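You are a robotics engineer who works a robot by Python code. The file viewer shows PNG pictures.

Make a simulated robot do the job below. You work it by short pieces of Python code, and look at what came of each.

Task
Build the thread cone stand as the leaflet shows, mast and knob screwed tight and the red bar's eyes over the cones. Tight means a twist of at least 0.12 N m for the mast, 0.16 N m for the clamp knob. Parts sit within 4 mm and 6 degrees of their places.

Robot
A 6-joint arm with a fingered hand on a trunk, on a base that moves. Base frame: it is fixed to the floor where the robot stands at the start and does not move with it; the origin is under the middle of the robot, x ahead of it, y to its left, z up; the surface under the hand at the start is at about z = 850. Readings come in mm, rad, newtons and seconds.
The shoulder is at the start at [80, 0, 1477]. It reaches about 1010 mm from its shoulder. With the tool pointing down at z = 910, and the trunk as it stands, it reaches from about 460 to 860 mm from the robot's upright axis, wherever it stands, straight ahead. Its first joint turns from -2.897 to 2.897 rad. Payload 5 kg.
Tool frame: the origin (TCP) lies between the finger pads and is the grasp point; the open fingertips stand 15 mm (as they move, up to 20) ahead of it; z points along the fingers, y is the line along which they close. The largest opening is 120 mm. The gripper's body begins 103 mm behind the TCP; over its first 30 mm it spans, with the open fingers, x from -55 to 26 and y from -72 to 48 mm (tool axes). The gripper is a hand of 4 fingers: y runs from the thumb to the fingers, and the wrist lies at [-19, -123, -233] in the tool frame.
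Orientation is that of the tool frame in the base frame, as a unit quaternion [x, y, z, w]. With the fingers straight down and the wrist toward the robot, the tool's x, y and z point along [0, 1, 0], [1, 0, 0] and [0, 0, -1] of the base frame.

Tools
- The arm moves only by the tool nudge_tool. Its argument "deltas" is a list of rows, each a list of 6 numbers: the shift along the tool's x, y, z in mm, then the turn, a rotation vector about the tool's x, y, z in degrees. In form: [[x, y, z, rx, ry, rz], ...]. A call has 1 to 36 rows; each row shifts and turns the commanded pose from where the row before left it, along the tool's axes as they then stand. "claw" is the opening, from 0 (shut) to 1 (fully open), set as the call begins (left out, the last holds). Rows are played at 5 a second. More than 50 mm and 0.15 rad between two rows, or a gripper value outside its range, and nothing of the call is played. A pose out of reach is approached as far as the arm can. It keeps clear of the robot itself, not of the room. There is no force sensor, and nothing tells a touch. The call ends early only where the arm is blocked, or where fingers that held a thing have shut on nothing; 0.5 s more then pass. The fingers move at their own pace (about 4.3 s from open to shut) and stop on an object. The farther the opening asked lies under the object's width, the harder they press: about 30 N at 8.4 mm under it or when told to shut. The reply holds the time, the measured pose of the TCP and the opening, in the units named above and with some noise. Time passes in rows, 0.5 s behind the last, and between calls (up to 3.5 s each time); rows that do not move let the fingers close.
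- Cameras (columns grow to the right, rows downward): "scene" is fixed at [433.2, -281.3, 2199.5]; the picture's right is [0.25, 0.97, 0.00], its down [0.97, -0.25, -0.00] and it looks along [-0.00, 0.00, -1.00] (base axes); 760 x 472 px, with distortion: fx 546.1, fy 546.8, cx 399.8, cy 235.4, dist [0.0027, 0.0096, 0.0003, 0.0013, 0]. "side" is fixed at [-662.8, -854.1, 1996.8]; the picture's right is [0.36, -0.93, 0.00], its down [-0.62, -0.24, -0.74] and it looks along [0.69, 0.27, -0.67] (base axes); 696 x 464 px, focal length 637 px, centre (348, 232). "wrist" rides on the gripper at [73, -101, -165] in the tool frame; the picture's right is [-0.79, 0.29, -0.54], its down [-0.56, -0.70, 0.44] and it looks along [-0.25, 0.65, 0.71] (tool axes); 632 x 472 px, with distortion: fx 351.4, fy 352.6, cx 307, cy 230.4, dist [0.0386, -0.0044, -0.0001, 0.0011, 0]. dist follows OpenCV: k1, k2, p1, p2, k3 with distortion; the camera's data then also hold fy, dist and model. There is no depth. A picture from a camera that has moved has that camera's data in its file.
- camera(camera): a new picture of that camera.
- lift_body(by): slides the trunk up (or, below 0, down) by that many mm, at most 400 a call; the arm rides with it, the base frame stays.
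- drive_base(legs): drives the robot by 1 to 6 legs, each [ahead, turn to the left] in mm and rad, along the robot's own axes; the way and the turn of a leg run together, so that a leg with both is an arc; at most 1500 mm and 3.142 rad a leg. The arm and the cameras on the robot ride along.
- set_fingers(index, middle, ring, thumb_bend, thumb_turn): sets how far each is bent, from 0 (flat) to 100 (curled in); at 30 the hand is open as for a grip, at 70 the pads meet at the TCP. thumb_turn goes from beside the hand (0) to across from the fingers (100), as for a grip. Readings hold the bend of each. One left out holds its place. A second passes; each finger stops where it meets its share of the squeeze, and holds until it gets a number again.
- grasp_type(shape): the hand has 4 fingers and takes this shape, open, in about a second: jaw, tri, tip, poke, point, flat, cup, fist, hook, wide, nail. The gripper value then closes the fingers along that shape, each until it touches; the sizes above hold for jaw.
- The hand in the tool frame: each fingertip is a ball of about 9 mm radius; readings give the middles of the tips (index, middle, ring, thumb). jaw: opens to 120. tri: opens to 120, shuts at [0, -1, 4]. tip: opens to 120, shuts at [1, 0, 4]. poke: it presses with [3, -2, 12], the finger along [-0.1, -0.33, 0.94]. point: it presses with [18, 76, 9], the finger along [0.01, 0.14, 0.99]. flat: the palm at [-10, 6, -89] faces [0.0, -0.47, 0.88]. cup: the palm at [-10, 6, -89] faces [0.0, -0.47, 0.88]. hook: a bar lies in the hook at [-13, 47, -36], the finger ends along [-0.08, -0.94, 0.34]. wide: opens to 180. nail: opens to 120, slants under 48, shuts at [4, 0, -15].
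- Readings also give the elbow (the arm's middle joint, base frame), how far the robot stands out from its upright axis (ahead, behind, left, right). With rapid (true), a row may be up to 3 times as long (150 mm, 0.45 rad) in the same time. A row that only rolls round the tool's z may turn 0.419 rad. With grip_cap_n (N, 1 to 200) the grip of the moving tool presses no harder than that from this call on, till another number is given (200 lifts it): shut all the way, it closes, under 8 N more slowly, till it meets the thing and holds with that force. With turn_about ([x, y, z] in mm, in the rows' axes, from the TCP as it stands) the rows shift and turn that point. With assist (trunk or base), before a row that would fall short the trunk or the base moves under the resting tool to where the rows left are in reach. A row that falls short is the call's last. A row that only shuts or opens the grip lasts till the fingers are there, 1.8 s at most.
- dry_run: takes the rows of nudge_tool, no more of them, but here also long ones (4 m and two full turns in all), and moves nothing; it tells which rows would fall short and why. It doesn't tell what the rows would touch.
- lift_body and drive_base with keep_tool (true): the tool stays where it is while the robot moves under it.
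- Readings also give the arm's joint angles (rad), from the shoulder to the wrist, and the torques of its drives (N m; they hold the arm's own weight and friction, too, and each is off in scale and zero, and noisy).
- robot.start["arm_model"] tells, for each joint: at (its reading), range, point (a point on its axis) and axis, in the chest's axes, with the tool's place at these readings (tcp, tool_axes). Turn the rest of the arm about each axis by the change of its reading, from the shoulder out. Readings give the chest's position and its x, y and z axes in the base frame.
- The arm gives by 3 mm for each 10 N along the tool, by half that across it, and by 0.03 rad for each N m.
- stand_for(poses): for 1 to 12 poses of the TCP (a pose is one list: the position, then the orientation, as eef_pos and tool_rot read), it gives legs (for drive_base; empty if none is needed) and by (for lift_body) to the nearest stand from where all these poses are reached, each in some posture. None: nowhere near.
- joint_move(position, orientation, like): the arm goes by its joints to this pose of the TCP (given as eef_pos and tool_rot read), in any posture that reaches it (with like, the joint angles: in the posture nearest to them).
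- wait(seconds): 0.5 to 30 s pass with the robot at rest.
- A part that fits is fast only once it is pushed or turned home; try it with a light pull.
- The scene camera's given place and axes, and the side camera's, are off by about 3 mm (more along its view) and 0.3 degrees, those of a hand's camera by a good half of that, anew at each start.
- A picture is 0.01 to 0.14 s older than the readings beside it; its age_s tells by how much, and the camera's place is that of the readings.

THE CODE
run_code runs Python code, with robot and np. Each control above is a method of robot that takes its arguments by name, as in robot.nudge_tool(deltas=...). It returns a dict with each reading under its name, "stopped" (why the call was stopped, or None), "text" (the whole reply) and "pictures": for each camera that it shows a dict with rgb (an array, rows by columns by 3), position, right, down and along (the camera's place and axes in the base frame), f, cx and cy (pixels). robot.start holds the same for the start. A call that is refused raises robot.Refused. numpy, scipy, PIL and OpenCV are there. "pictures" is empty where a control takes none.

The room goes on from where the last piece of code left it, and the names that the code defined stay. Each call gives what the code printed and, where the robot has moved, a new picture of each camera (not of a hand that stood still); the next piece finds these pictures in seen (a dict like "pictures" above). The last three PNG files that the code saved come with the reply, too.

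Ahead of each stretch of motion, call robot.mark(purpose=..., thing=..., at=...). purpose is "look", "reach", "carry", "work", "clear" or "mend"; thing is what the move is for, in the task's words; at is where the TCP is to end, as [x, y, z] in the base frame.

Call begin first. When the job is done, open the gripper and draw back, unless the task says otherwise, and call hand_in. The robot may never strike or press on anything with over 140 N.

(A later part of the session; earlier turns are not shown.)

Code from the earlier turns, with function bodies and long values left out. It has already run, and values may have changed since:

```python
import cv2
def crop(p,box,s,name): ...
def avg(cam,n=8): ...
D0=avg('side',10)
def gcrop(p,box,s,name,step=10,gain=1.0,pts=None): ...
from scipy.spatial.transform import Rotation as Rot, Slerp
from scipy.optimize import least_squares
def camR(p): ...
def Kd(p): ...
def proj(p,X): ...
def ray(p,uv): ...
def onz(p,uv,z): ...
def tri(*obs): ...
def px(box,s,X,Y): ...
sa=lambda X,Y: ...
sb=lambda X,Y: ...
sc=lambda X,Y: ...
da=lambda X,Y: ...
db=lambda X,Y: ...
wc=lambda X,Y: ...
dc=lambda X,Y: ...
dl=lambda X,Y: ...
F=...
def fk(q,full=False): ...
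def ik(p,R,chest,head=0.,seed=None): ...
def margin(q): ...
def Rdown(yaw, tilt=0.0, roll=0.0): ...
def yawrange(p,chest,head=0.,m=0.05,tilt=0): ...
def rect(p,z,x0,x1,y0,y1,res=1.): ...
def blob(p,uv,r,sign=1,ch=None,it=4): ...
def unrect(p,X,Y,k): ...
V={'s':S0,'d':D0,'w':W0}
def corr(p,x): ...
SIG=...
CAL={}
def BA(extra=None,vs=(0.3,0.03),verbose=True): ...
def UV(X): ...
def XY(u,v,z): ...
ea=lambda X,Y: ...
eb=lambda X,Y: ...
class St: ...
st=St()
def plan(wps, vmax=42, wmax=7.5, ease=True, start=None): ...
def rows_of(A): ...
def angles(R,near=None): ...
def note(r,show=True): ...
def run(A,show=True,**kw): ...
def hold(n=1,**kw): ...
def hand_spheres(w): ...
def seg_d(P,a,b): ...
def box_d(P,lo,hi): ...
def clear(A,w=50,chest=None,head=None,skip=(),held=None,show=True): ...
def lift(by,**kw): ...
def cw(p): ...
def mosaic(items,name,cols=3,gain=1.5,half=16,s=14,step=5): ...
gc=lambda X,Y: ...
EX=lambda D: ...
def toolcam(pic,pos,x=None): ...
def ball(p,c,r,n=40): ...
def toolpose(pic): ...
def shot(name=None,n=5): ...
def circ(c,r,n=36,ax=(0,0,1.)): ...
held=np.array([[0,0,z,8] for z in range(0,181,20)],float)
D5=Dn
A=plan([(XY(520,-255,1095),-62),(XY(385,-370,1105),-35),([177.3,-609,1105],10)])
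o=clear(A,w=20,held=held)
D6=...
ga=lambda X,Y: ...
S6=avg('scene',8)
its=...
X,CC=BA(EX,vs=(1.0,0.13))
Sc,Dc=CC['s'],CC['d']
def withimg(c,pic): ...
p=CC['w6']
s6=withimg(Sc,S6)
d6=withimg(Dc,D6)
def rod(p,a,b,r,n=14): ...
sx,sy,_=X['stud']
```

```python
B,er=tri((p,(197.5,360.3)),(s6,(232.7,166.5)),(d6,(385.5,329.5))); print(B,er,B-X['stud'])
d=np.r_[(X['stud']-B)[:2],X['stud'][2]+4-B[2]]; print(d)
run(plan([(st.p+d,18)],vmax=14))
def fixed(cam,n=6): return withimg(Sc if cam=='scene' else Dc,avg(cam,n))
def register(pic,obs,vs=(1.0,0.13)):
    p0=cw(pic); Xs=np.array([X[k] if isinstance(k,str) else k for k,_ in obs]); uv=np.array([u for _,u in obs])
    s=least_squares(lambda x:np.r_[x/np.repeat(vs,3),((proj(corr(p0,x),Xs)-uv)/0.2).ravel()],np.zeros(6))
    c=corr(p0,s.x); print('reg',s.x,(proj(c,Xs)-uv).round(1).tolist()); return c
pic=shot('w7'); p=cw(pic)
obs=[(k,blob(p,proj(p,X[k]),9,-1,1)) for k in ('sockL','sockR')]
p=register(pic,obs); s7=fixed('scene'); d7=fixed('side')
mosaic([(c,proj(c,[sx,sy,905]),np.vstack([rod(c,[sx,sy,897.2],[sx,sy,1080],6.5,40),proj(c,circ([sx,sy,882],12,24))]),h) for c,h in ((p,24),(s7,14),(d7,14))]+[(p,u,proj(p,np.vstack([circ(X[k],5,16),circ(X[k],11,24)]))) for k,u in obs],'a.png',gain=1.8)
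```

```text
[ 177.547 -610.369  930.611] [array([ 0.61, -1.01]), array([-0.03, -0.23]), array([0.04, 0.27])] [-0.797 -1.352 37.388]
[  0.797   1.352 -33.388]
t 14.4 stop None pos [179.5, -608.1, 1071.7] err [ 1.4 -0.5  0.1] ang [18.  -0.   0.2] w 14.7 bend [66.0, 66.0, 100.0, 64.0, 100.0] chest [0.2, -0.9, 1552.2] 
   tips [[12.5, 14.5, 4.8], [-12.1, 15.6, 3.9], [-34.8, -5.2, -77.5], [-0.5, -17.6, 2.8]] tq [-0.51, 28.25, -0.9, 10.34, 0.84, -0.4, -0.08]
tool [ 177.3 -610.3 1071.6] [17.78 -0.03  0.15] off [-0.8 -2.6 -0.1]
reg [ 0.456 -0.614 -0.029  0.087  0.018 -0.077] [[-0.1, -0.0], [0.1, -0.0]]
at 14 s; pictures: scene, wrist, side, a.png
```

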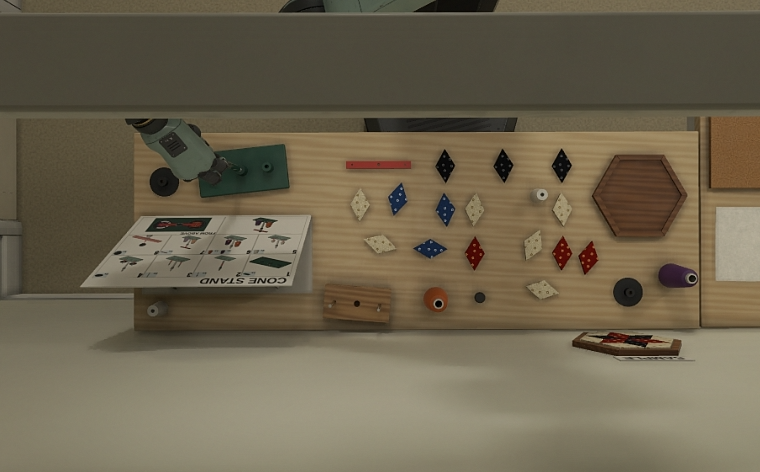

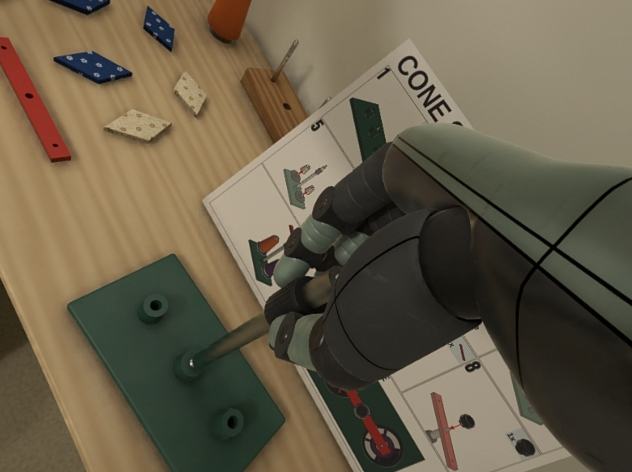

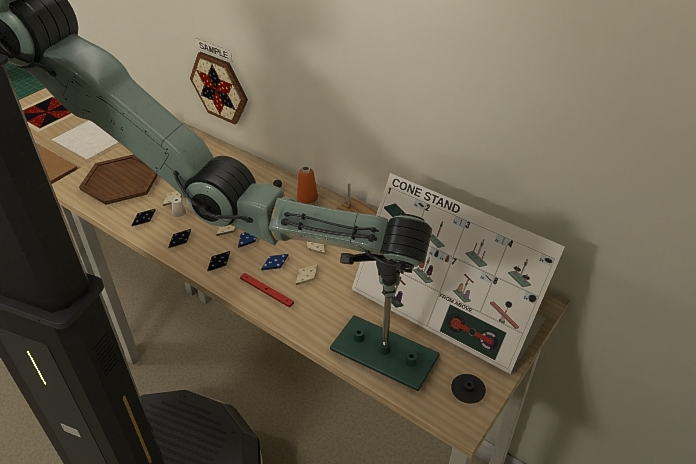

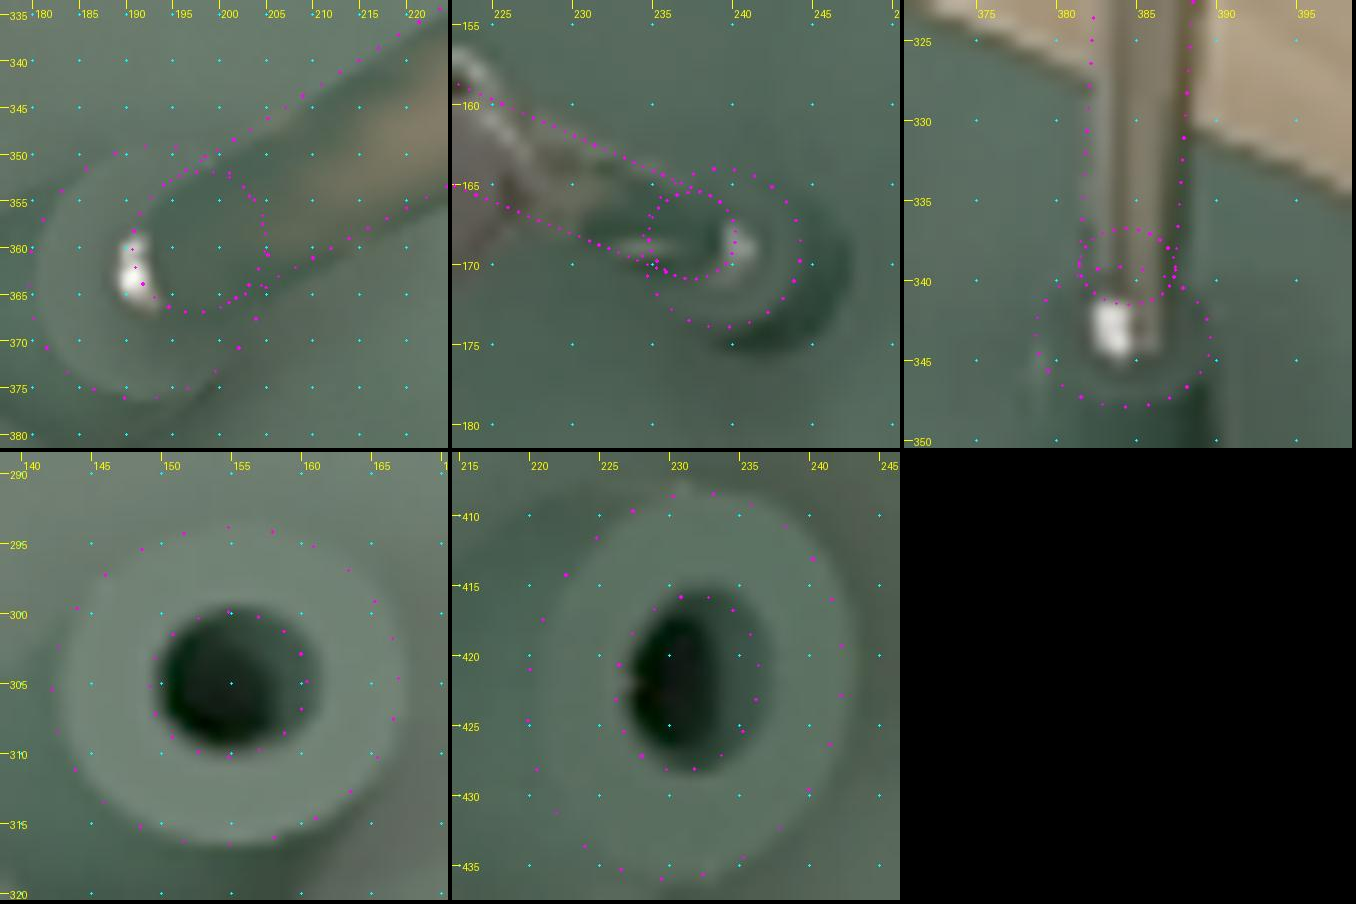

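```python
from scipy.ndimage import gaussian_filter1d
def edge_find(img,uv,nr,rng):
    s=np.arange(-rng-1.5,rng+1.51,0.25)
    mx=(uv[:,0:1]+nr[:,0:1]*s).astype(np.float32); my=(uv[:,1:2]+nr[:,1:2]*s).astype(np.float32)
    pr=cv2.remap(img,mx,my,cv2.INTER_CUBIC,borderMode=cv2.BORDER_REPLICATE)
    g=np.linalg.norm(gaussian_filter1d(pr,1.5,axis=1,order=1,mode='nearest'),axis=2)*4
    pk=np.zeros_like(g); pk[:,1:-1]=g[:,1:-1]*((g[:,1:-1]>=g[:,:-2])&(g[:,1:-1]>g[:,2:]))
    i=np.clip((pk*np.exp(-0.5*(s/rng)**2)*(abs(s)<=rng)).argmax(1),1,len(s)-2); k=np.arange(len(uv))
    a,b,c=g[k,i-1],g[k,i],g[k,i+1]; off=s[i]+0.25*np.clip(0.5*(a-c)/(a-2*b+c-1e-9),-1,1)
    ins=(uv[:,0]>3)&(uv[:,1]>3)&(uv[:,0]<img.shape[1]-4)&(uv[:,1]<img.shape[0]-4)
    return off,pk[k,i]*ins
def efit(model,x0,sig,rngs=(3,2,1.2,1),thr=4,mask=None,show=True):
    # model(x) -> list of (pic, polyline uv)
    x=np.array(x0,float); x0=x.copy(); cache={}
    for rng in rngs:
        T=[]
        for pic,uv in model(x):
            key=id(pic['rgb'])
            if key not in cache: cache[key]=pic['rgb'].astype(np.float32)
            t=np.gradient(uv,axis=0); t/=np.linalg.norm(t,axis=1)[:,None]+1e-12; nr=np.c_[t[:,1],-t[:,0]]
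            off,g=edge_find(cache[key],uv,nr,rng); w=(g>thr)*np.clip(g/(3*thr),0,1)
            if mask is not None and pic['rgb'].shape[:2]==mask.shape:
                w=w*(mask[np.clip(uv[:,1].round().astype(int),0,mask.shape[0]-1),np.clip(uv[:,0].round().astype(int),0,mask.shape[1]-1)]==0)
            T.append((uv+nr*off[:,None],nr,w))
        def res(x): return np.concatenate([((uv-t)*nr).sum(1)*w/0.4 for (_,uv),(t,nr,w) in zip(model(x),T)])
        def rob(x):
            r=res(x); c=max(1.,rng*1.0); return np.r_[np.sign(r)*c*np.sqrt(np.log1p((r/c)**2)),(x-x0)/sig]
        s=least_squares(rob,x,diff_step=None,x_scale=sig); x=s.x
    r=res(x); n=sum((w>0).sum() for _,_,w in T); sd=np.sqrt(np.diag(np.linalg.inv(s.jac.T@s.jac)))
    if show: print('fit',x.round(2),'sd',sd.round(2),'n',n,'med',round(float(np.median(abs(r[r!=0]))*0.4),2) if n else None)
    return x
HM=np.zeros((472,632),np.uint8)
cv2.fillPoly(HM,[np.array([(632,168),(540,155),(440,118),(395,128),(320,185),(280,230),(258,290),(250,350),(258,395),(345,420),(420,385),(480,330),(530,430),(570,472),(632,472)])],1)
def linepts(a,b,n=20,m=0.06): t=np.linspace(m,1-m,n)[:,None]; return np.array(a)+t*(np.array(b)-np.array(a))
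def reg(pic,curves=None,mask=HM,vs=(1.0,0.13),show=True,rngs=(3,2,1.2,1)):
    p0=cw(pic)
    if curves is None: curves=[circ(X[k],r,n) for k in ('sockL','sockR') for r,n in ((5.1,24),(11,48))]
    x=efit(lambda x:[(p0,proj(corr(p0,x),c)) for c in curves],np.zeros(6),np.repeat(vs,3),mask=mask,show=show,rngs=rngs)
    c=corr(p0,x); tp,tR=toolpose(corr(pic,x)); c['tp']=tp; c['tR']=tR
    if show: print('   tool',tp.round(2),angles(tR).round(2))
    return c
p7=reg(V['w7'])
run(plan([(st.p+[0,0.7,-6],18)],vmax=3,ease=False))
p8=reg(shot()); d8=fixed('side'); s8=fixed('scene')
zb=p8['tp'][2]-175.7
mosaic([(c,proj(c,[sx,sy,895]),np.vstack([rod(c,[sx,sy,zb],[sx,sy,1080],6.5,40),proj(c,circ([sx,sy,882],12,24))]),h) for c,h in ((p8,24),(s8,14),(d8,14))],'a.png',gain=1.8)
```

```text
fit [-0.05 -0.39  0.41  0.05 -0.01 -0.  ] sd [0.63 0.61 0.38 0.09 0.1  0.05] n 143 med 0.11
   tool [ 177.89 -609.8  1071.45] [17.81 -0.07  0.17]
t 15.3 stop None pos [179.3, -607.4, 1065.6] err [ 1.2 -0.5 -0. ] ang [17.8 -0.   0.2] w 14.7 bend [66.0, 66.0, 100.0, 64.0, 100.0] chest [0.3, -0.6, 1552.2] 
   tips [[12.5, 14.5, 4.8], [-12.1, 15.6, 3.9], [-34.8, -5.2, -77.5], [-0.5, -17.6, 2.8]] tq [-0.52, 27.19, -0.89, 10.54, 0.89, -0.23, -0.02]
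tool [ 178.1 -609.2 1067.3] [17.77 -0.13  0.12] off [ 0.  -2.3  1.7]
fit [-0.88  0.19  0.76  0.   -0.06  0.07] sd [0.63 0.6  0.38 0.09 0.1  0.06] n 137 med 0.11
   tool [ 177.96 -608.62 1066.04] [17.75 -0.11  0.2 ]
at 15 s; pictures: scene, wrist, side, a.png
```

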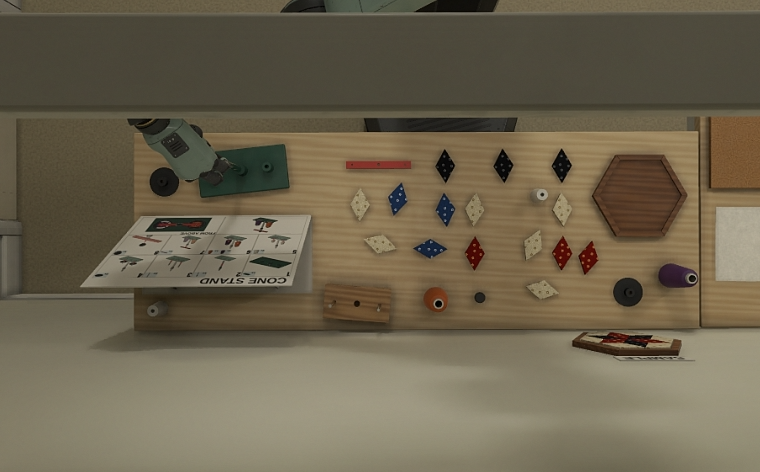

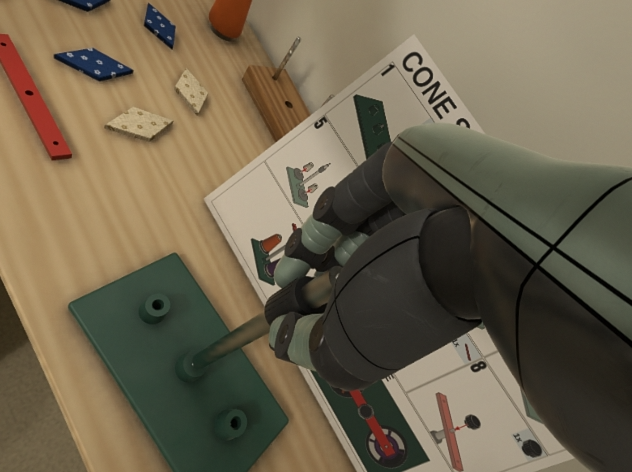

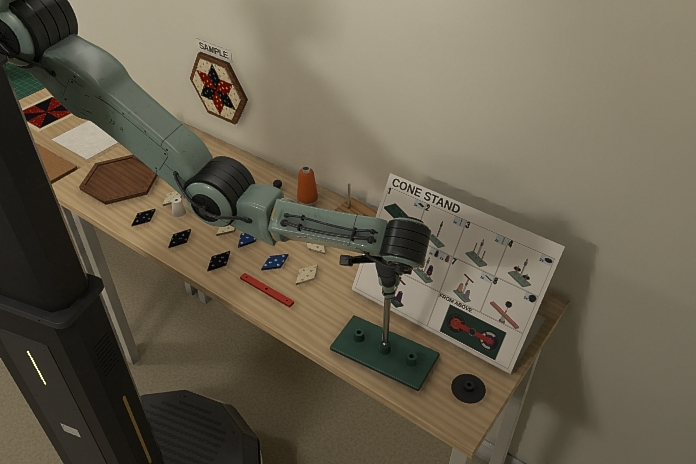

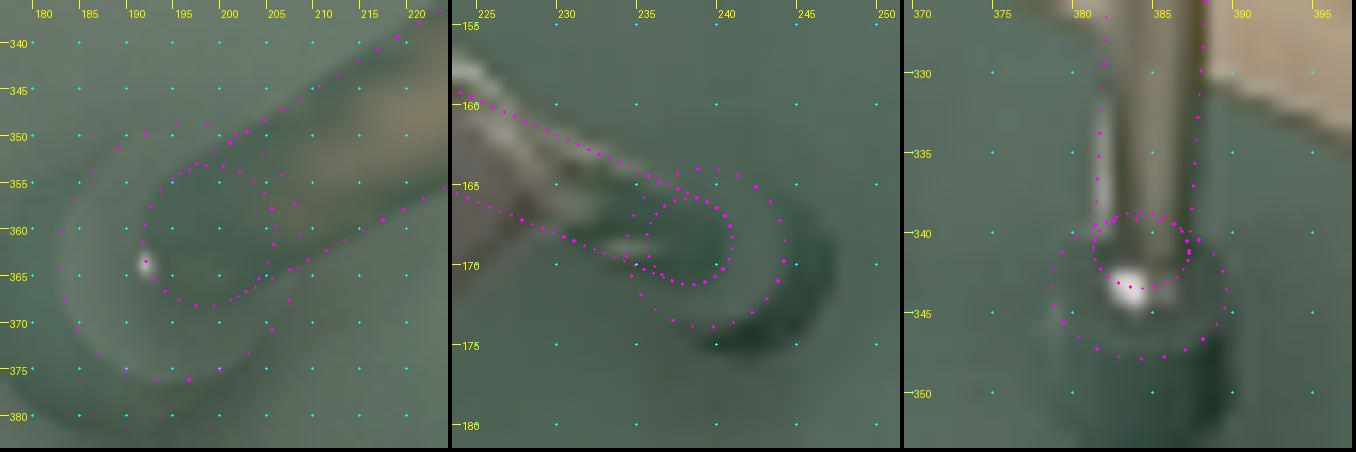

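```python
def mastlook(name='a.png'):
    p=reg(shot()); d=fixed('side'); s=fixed('scene'); zb=p['tp'][2]-175.7
    mosaic([(c,proj(c,[sx,sy,895]),np.vstack([rod(c,[sx,sy,zb],[sx,sy,1080],6.5,40),proj(c,circ([sx,sy,882],12,24))]),h) for c,h in ((p,24),(s,14),(d,14))]+[(p,(298,300),proj(p,np.vstack([circ([sx,sy,zb+z],11) for z in (153,188)])),42)],name,gain=1.8,cols=4)
    return p,s,d
run(plan([(st.p+[0,0,-3],18)],vmax=1.5,ease=False))
p9,s9,d9=mastlook()
```

```text
t 16.2 stop None pos [176.7, -608.2, 1062.0] err [-1.4 -1.3 -0.6] ang [17.8 -0.1  0.2] w 14.7 bend [66.0, 66.0, 100.0, 64.0, 100.0] chest [0.3, -0.9, 1552.2] 
   tips [[12.5, 14.5, 4.8], [-12.1, 15.6, 3.9], [-34.8, -5.2, -77.5], [-0.5, -17.6, 2.8]] tq [-0.11, 27.73, -0.34, 9.63, 0.95, -0.36, -0.05]
tool [ 178.7 -609.3 1063.3] [17.74 -0.15  0.15] off [ 0.6 -2.4  0.7]
fit [-1.03  0.34 -0.17 -0.04 -0.12  0.01] sd [0.62 0.6  0.37 0.09 0.1  0.05] n 140 med 0.09
   tool [ 177.6  -608.72 1062.43] [17.76 -0.06  0.23]
at 16 s; pictures: scene, wrist, side, a.png
```

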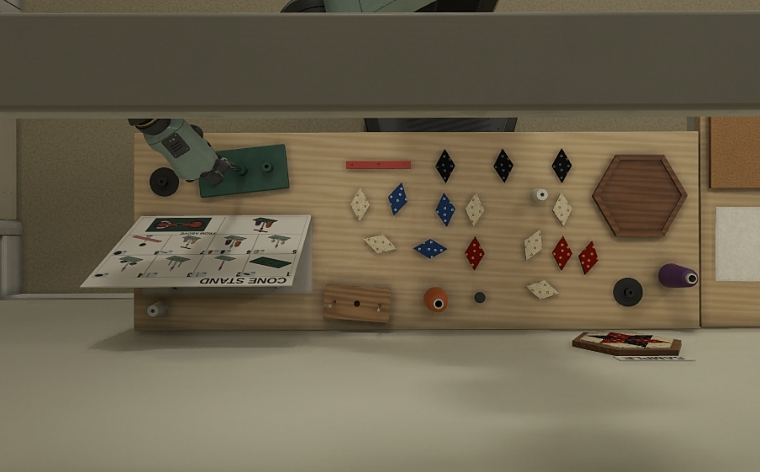

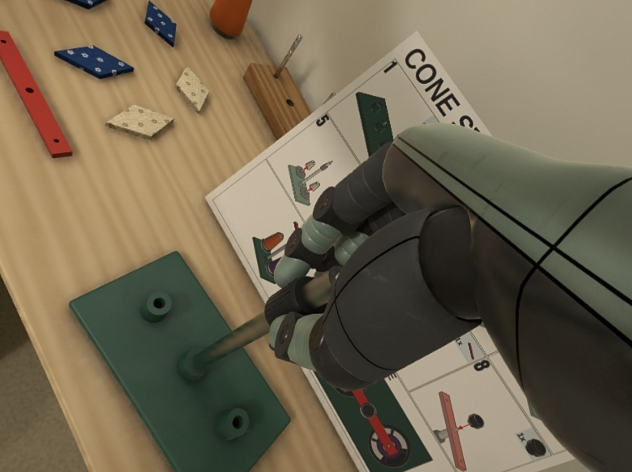

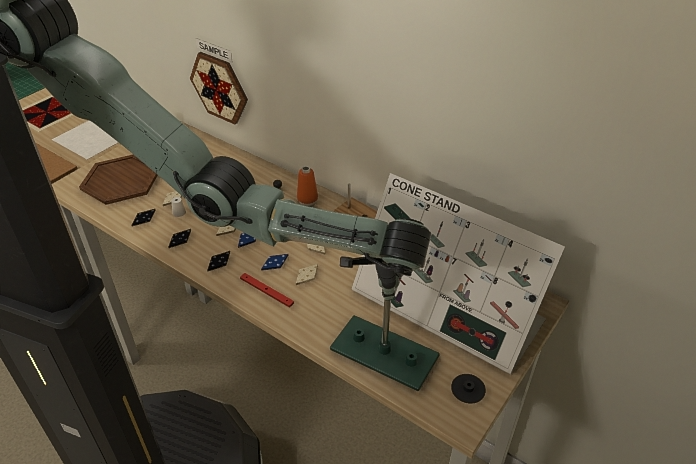

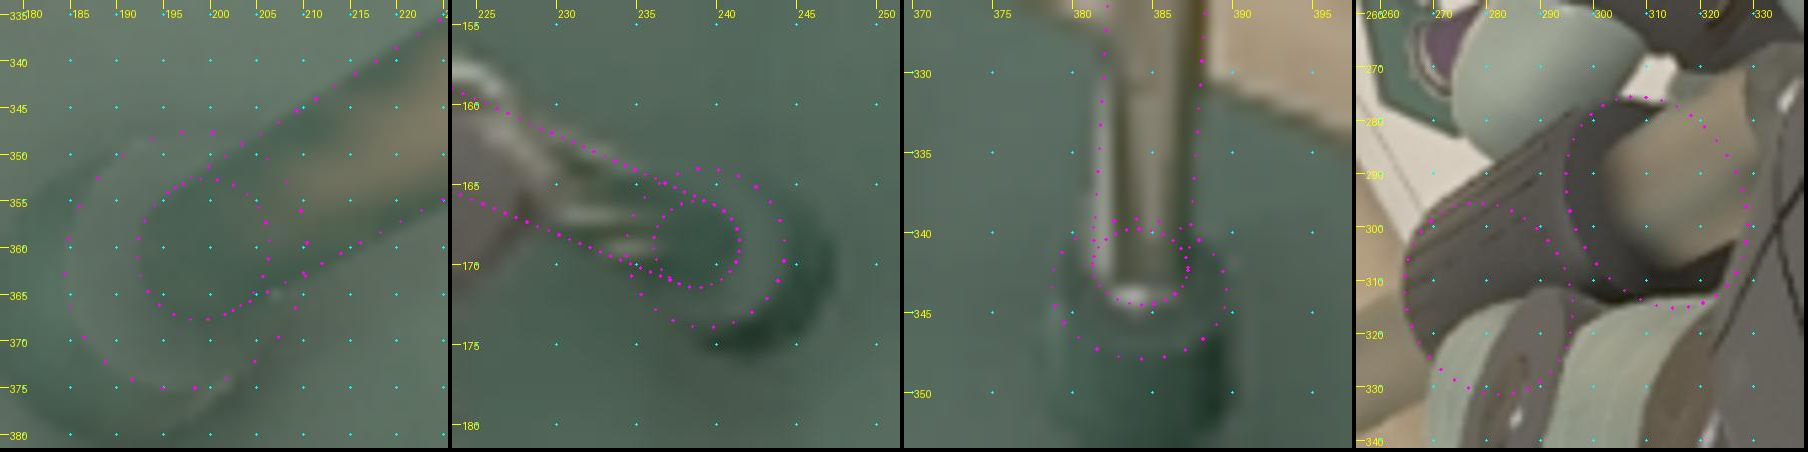

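```python
run(plan([(st.p+[0,0,-4],18)],vmax=2,ease=False))
p10,s10,d10=mastlook()
```

```text
t 16.7 stop None pos [177.2, -607.8, 1060.6] err [-0.9 -0.9  2. ] ang [17.8 -0.   0.2] w 14.7 bend [66.0, 66.0, 100.0, 64.0, 100.0] chest [0.1, -0.4, 1552.3] 
   tips [[10.9, 15.5, 4.8], [-12.1, 15.6, 3.9], [-34.8, -5.2, -77.5], [-0.5, -17.6, 2.8]] tq [-0.4, 26.55, -1.02, 8.98, 0.46, 0.03, -0.18]
tool [ 177.8 -608.6 1060.7] [17.81 -0.03  0.15] off [-0.3 -1.7  2. ]
fit [ 0.01  0.1  -0.04 -0.05  0.03  0.08] sd [0.62 0.6  0.37 0.09 0.1  0.05] n 144 med 0.12
   tool [ 177.68 -608.87 1060.62] [17.7  -0.02  0.17]
at 17 s; pictures: scene, wrist, side, a.png
```

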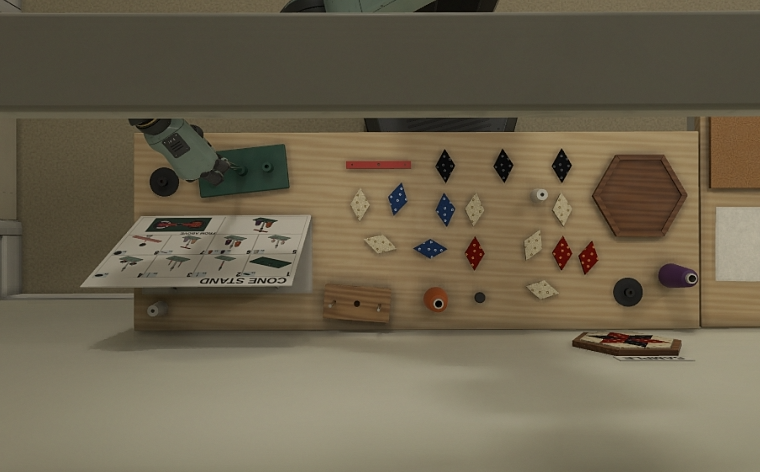

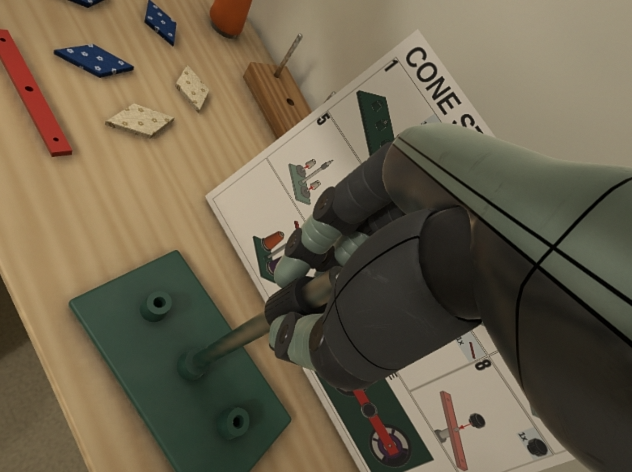

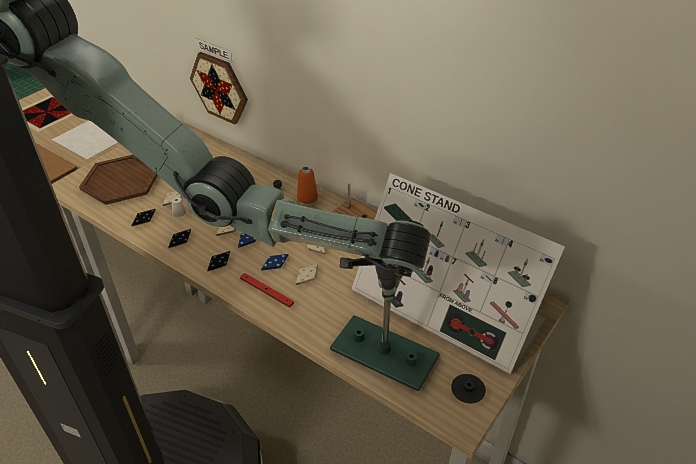

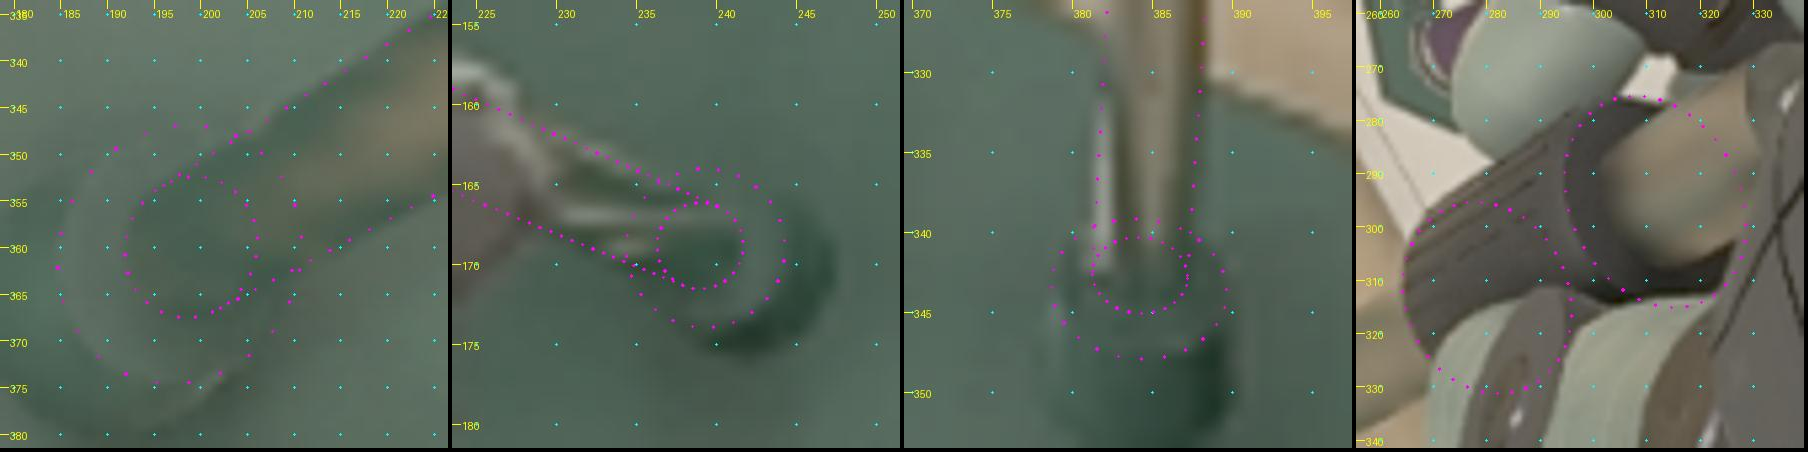

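```python
BC=np.r_[(X['sockL']+X['sockR'])[:2]/2,0]; dd=X['sockL']-X['sockR']; BY=np.degrees(np.arctan2(dd[1],dd[0])); print(BC,BY)
def basecurves(x,L=110,Wd=55):
    R=Rot.from_euler('z',BY+x[2],degrees=True).as_matrix(); c=BC+[x[0],x[1],0]
    P=lambda a,b,z:c+R@[a,b,z]
    return {'far':linepts(P(-L,-Wd,860),P(L,-Wd,860),40),'near':linepts(P(-L,Wd,860),P(L,Wd,860),40),'nearlo':linepts(P(-L,Wd,853),P(L,Wd,853),40),'left':linepts(P(L,-Wd,860),P(L,Wd,860)),'right':linepts(P(-L,-Wd,860),P(-L,Wd,860))}
def basefit(d,x0=(0,0,0),show=False):
    return efit(lambda x:[(d,proj(d,basecurves(x)[k])) for k in ('far','nearlo','left','right')],x0,np.array([30,30,30.]),rngs=(6,4,2,1.2),thr=15,show=show)
B0=basefit(withimg(Dc,D0),show=True); print(basefit(d10)-B0); st.b=B0
def basecheck():
    d=fixed('side',3); st.b=basefit(d,st.b); print('   base moved',(st.b-B0).round(2)); return st.b-B0
robot.mark(purpose='work',thing='mast',at=[178,-609,1058])
A=plan([(st.p+[0,0,-1],-170)],wmax=12); o=clear(A,w=20); print(robot.dry_run(deltas=rows_of(A))['text'])
run(plan([(st.p+[0,-0.5,-0.5],-76)],wmax=12))
b=basecheck(); p11,s11,d11=mastlook()
```

```text
[ 178.248 -608.994    0.   ] 81.34621565745145
fit [ 0.15 -1.3   0.07] sd [0.13 0.18 0.12] n 120 med 0.17
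[ 0.011  0.001 -0.013]
18 rows {'jm': (0.12, 17, 4)}
every row is in reach
fingertips at the last pose, as now bent (base frame): [[165.0, -621.0, 1052.0], [161.0, -598.0, 1053.0], [177.0, -573.0, 1135.0], [196.0, -604.0, 1054.0]]
t 19.4 stop None pos [179.2, -607.7, 1060.1] err [ 1.1 -0.3  2. ] ang [-76.   -0.    0.3] w 14.5 bend [66.0, 66.0, 100.0, 64.0, 100.0] chest [0.7, 0.4, 1551.4] 
   tips [[12.2, 15.0, 4.7], [-11.1, 15.0, 4.0], [-34.8, -5.2, -77.5], [-0.5, -17.6, 2.8]] tq [-0.38, 18.83, -0.95, 9.76, -0.7, 1.56, -0.13]
   base moved [-0.   -0.06 -0.01]
tool [ 179.4 -608.2 1060.1] [-75.98  -0.17   0.3 ] off [ 1.3 -0.8  2. ]
fit [ 0.61  0.6   0.51 -0.04  0.12 -0.01] sd [0.64 0.63 0.3  0.09 0.09 0.08] n 116 med 0.11
   tool [ 178.12 -608.62 1059.99] [-76.05  -0.2    0.2 ]
at 19 s; pictures: scene, wrist, side, a.png
```

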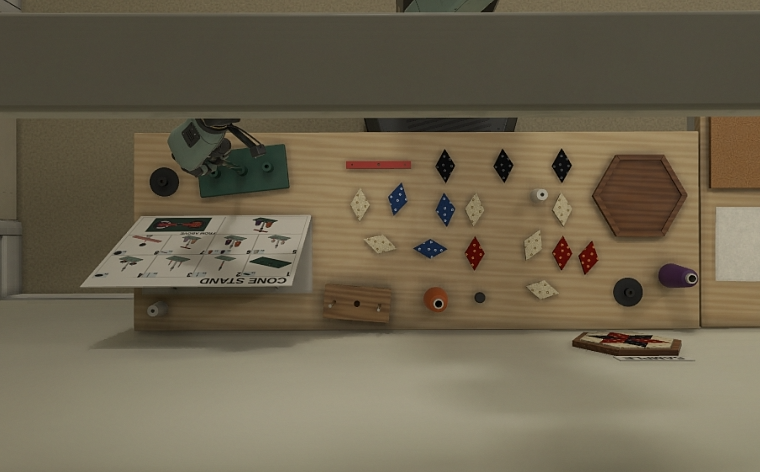

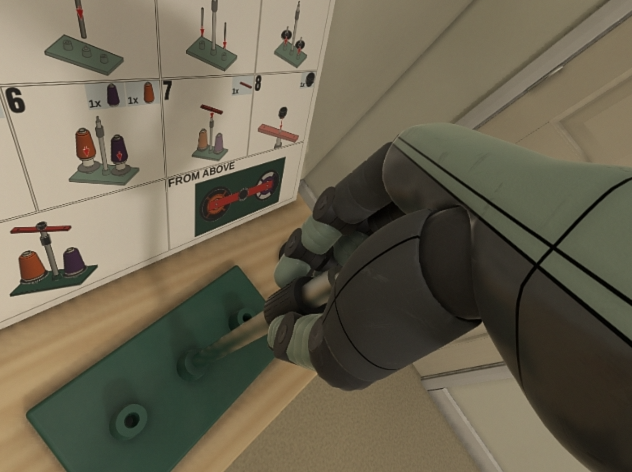

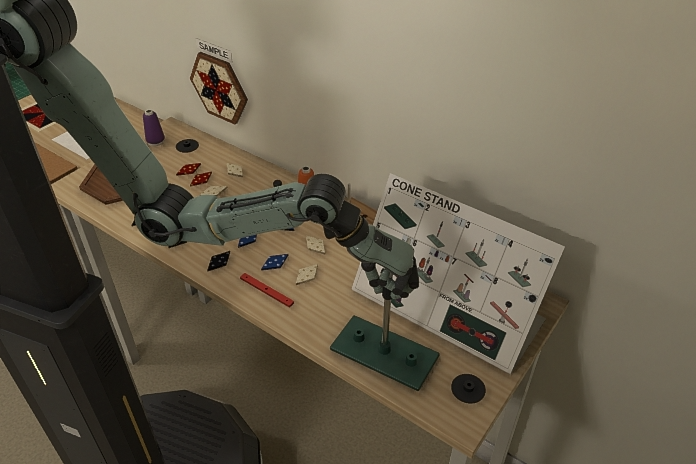

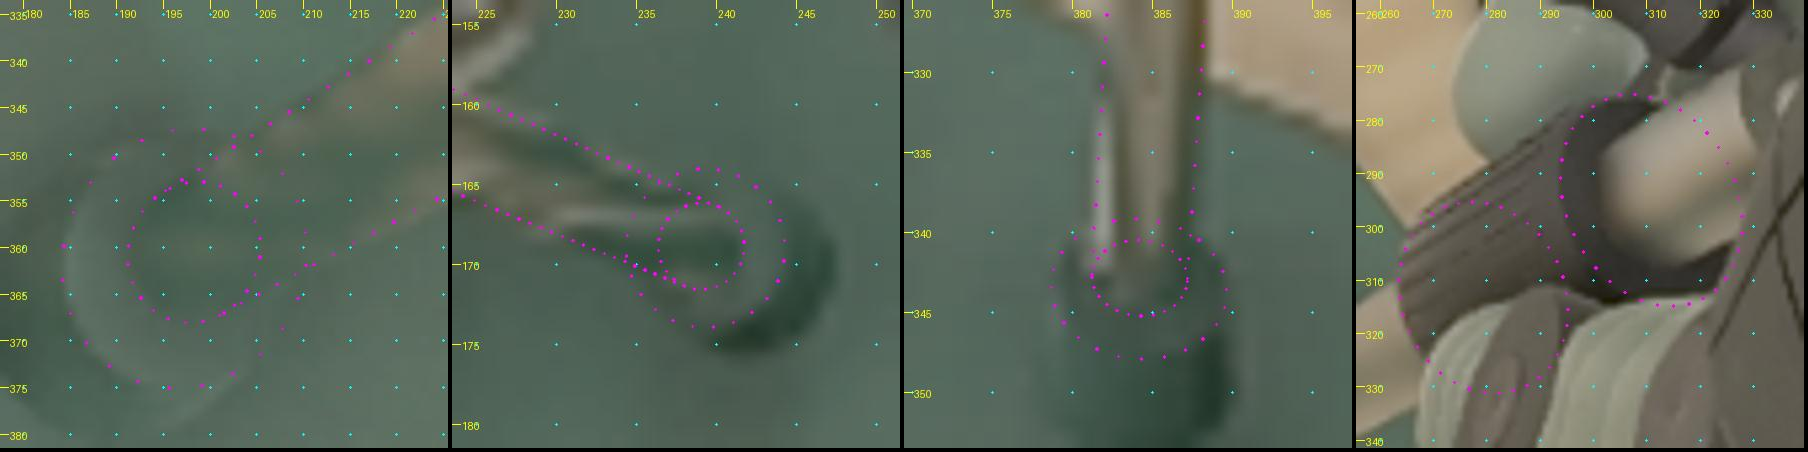

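```python
V['w11']=st.pic
run(plan([(st.p+[0,-0.3,-0.4],-172)],wmax=12))
b=basecheck(); p12,s12,d12=mastlook(); V['w12']=st.pic
gcrop(V['w11'],(0,0,330,330),4,'b.png',gain=1.4,step=1000)
```

```text
t 21.7 stop None pos [179.2, -607.5, 1058.8] err [1.1 0.2 1.1] ang [-171.8   -0.3    0.2] w 14.4 bend [66.0, 67.0, 100.0, 64.0, 100.0] chest [-0.2, 0.3, 1552.2] 
   tips [[12.2, 15.0, 4.7], [-11.1, 15.0, 4.0], [-34.8, -5.2, -77.5], [-0.5, -17.6, 2.8]] tq [2.02, 23.32, -1.13, 8.53, -1.99, 0.39, 0.08]
   base moved [-0.02 -0.09  0.01]
tool [ 178.7 -608.8 1061.1] [-171.99   -0.32    0.16] off [ 0.6 -1.1  3.4]
fit [-0.67 -0.04  1.02  0.06 -0.07 -0.02] sd [0.63 0.59 0.37 0.09 0.1  0.06] n 144 med 0.13
   tool [ 178.19 -609.47 1059.94] [-171.92   -0.32    0.21]
at 22 s; pictures: scene, wrist, side, a.png, b.png
```

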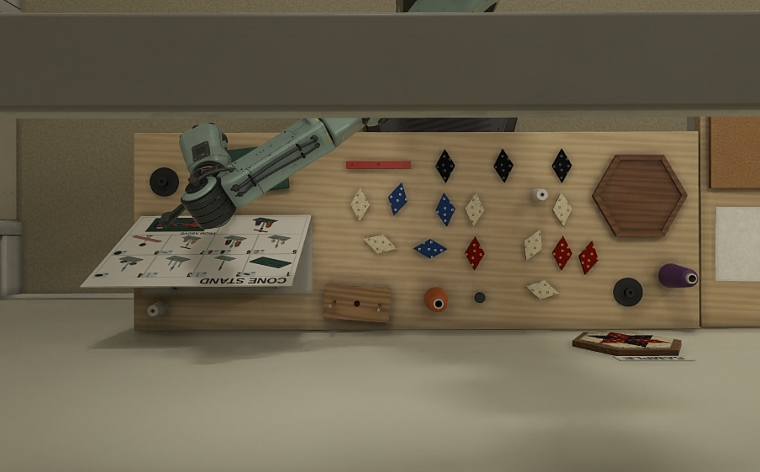

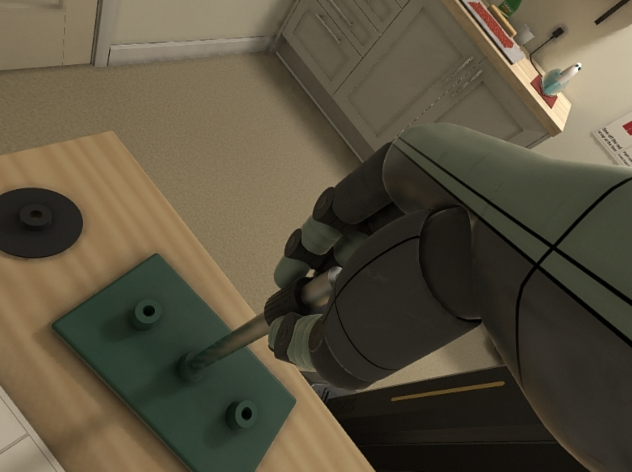

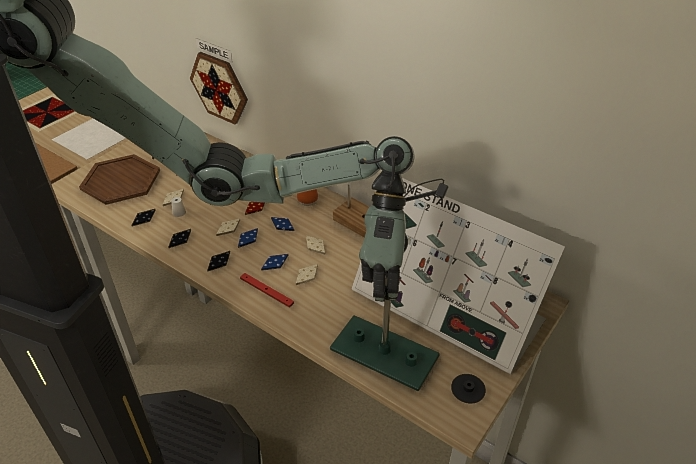

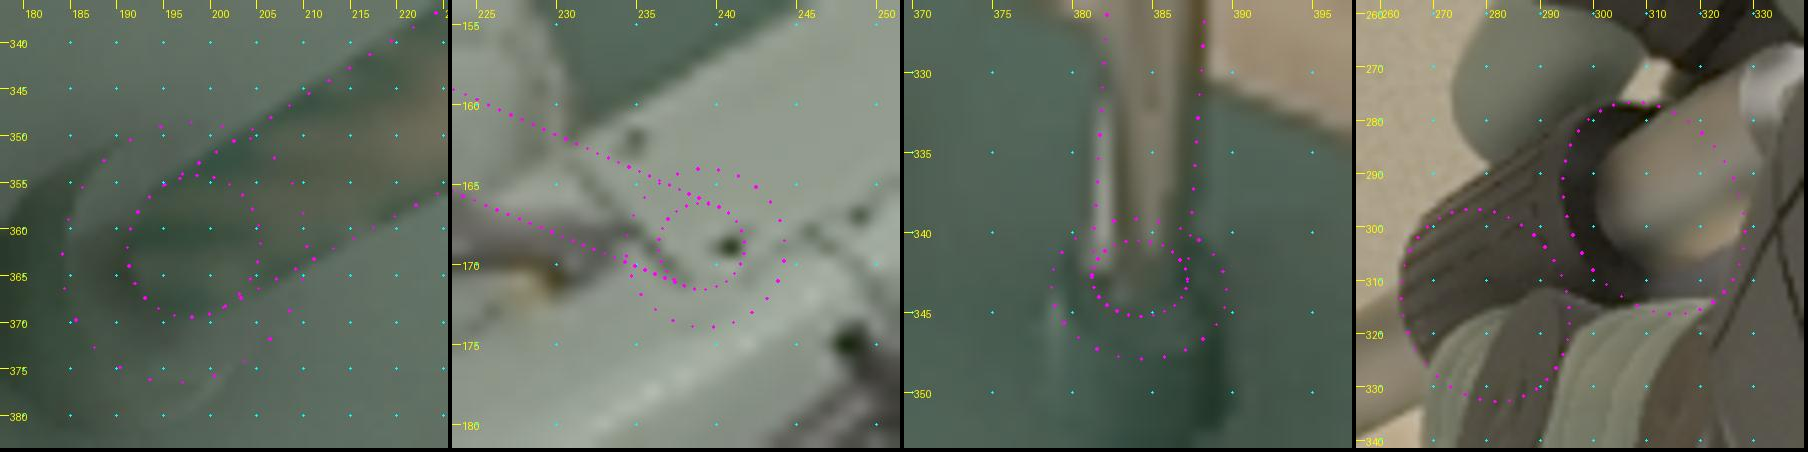

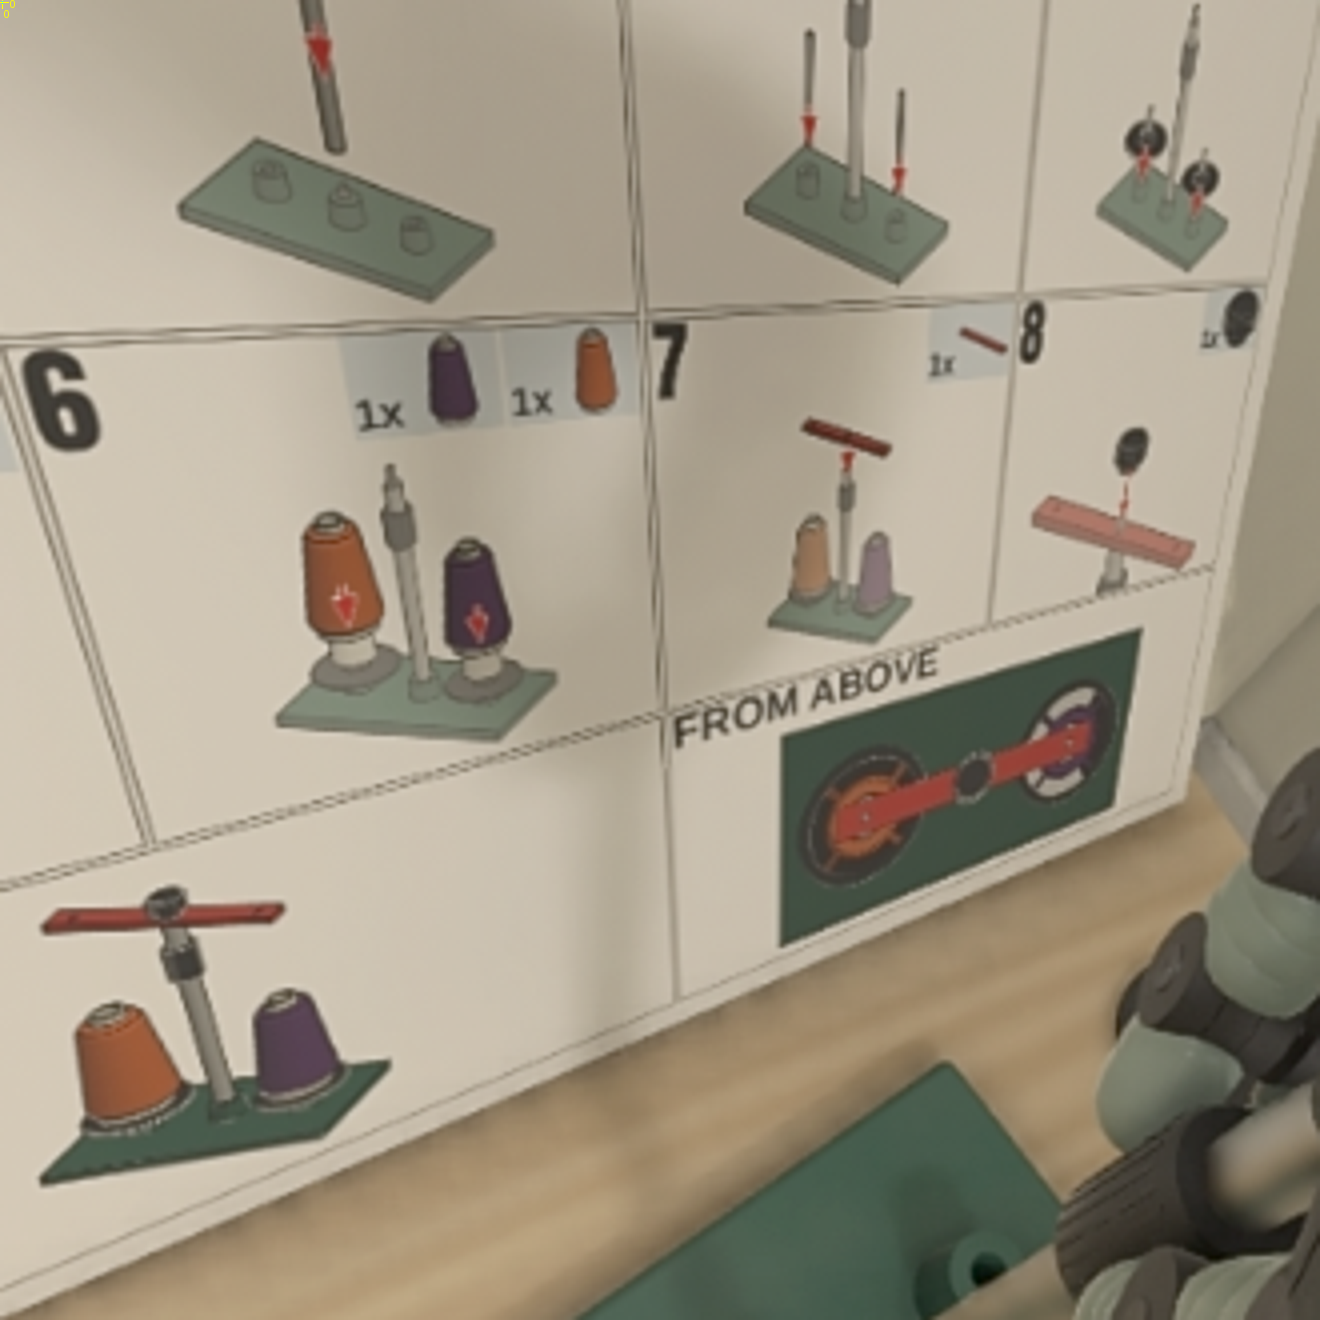

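```python
def still(n): return np.tile(np.r_[st.p,st.a],(n,1))
def sleevefit(p,z0=1072.3,show=True):
    # top rim of sleeve and lower silhouette, free x,y,z
    def model(x):
        c=np.array([sx+x[0],sy+x[1],z0+x[2]]); dv=(p['position']-c)[:2]; a0=np.arctan2(dv[1],dv[0])
        arc=lambda z,r,a,b,n=30:np.c_[c[0]+r*np.cos(a0+np.radians(np.linspace(a,b,n))),c[1]+r*np.sin(a0+np.radians(np.linspace(a,b,n))),np.full(n,c[2]+z)]
        return [(p,proj(p,arc(0,11,-125,125))),(p,proj(p,arc(0,6.5,-80,80))),(p,proj(p,arc(-35,11,-80,80)))]
    x=efit(model,np.zeros(3),np.array([.3,.3,3]),show=False); 
    if show: print('   sleeve',x.round(2))
    return np.vstack([m[1] for m in model(x)])
MP=np.array([178.1,-607.4,1059.2])
A=np.vstack([still(2)+[0,0,1.5,0,0,0],plan([(MP,24)],wmax=16,start=np.r_[st.p+[0,0,1.5],st.a])]); clear(A,w=35)
run(A,claw=0.3)
p13=reg(shot()); pts=sleevefit(p13); d13=fixed('side')
mosaic([(p13,(298,300),pts,42)],'a.png',gain=2,s=24)
```

```text
16 rows {'jm': (0.11, 1, 4)}
t 25.2 stop None pos [177.0, -607.6, 1059.4] err [-1.1 -0.2  0.2] ang [23.9 -0.3 -0.1] w 36.5 bend [58.0, 58.0, 95.0, 58.0, 100.0] chest [-0.2, -0.3, 1551.3] 
   tips [[12.0, 26.7, 4.7], [-10.9, 27.2, 4.2], [-33.6, -9.2, -66.4], [0.1, -28.5, 3.6]] tq [-1.36, 28.17, -1.12, 9.84, 0.6, -0.53, -0.07]
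tool [ 177.4 -608.5 1059.4] [24.08 -0.33 -0.06] off [-0.7 -1.1  0.2]
fit [-0.49  0.02  0.5  -0.02 -0.01  0.1 ] sd [0.61 0.6  0.36 0.1  0.1  0.05] n 144 med 0.11
   tool [ 177.42 -608.2  1058.66] [24.   -0.34  0.01]
   sleeve [-0.01 -0.03 -0.48]
at 25 s; pictures: scene, wrist, side, a.png
```

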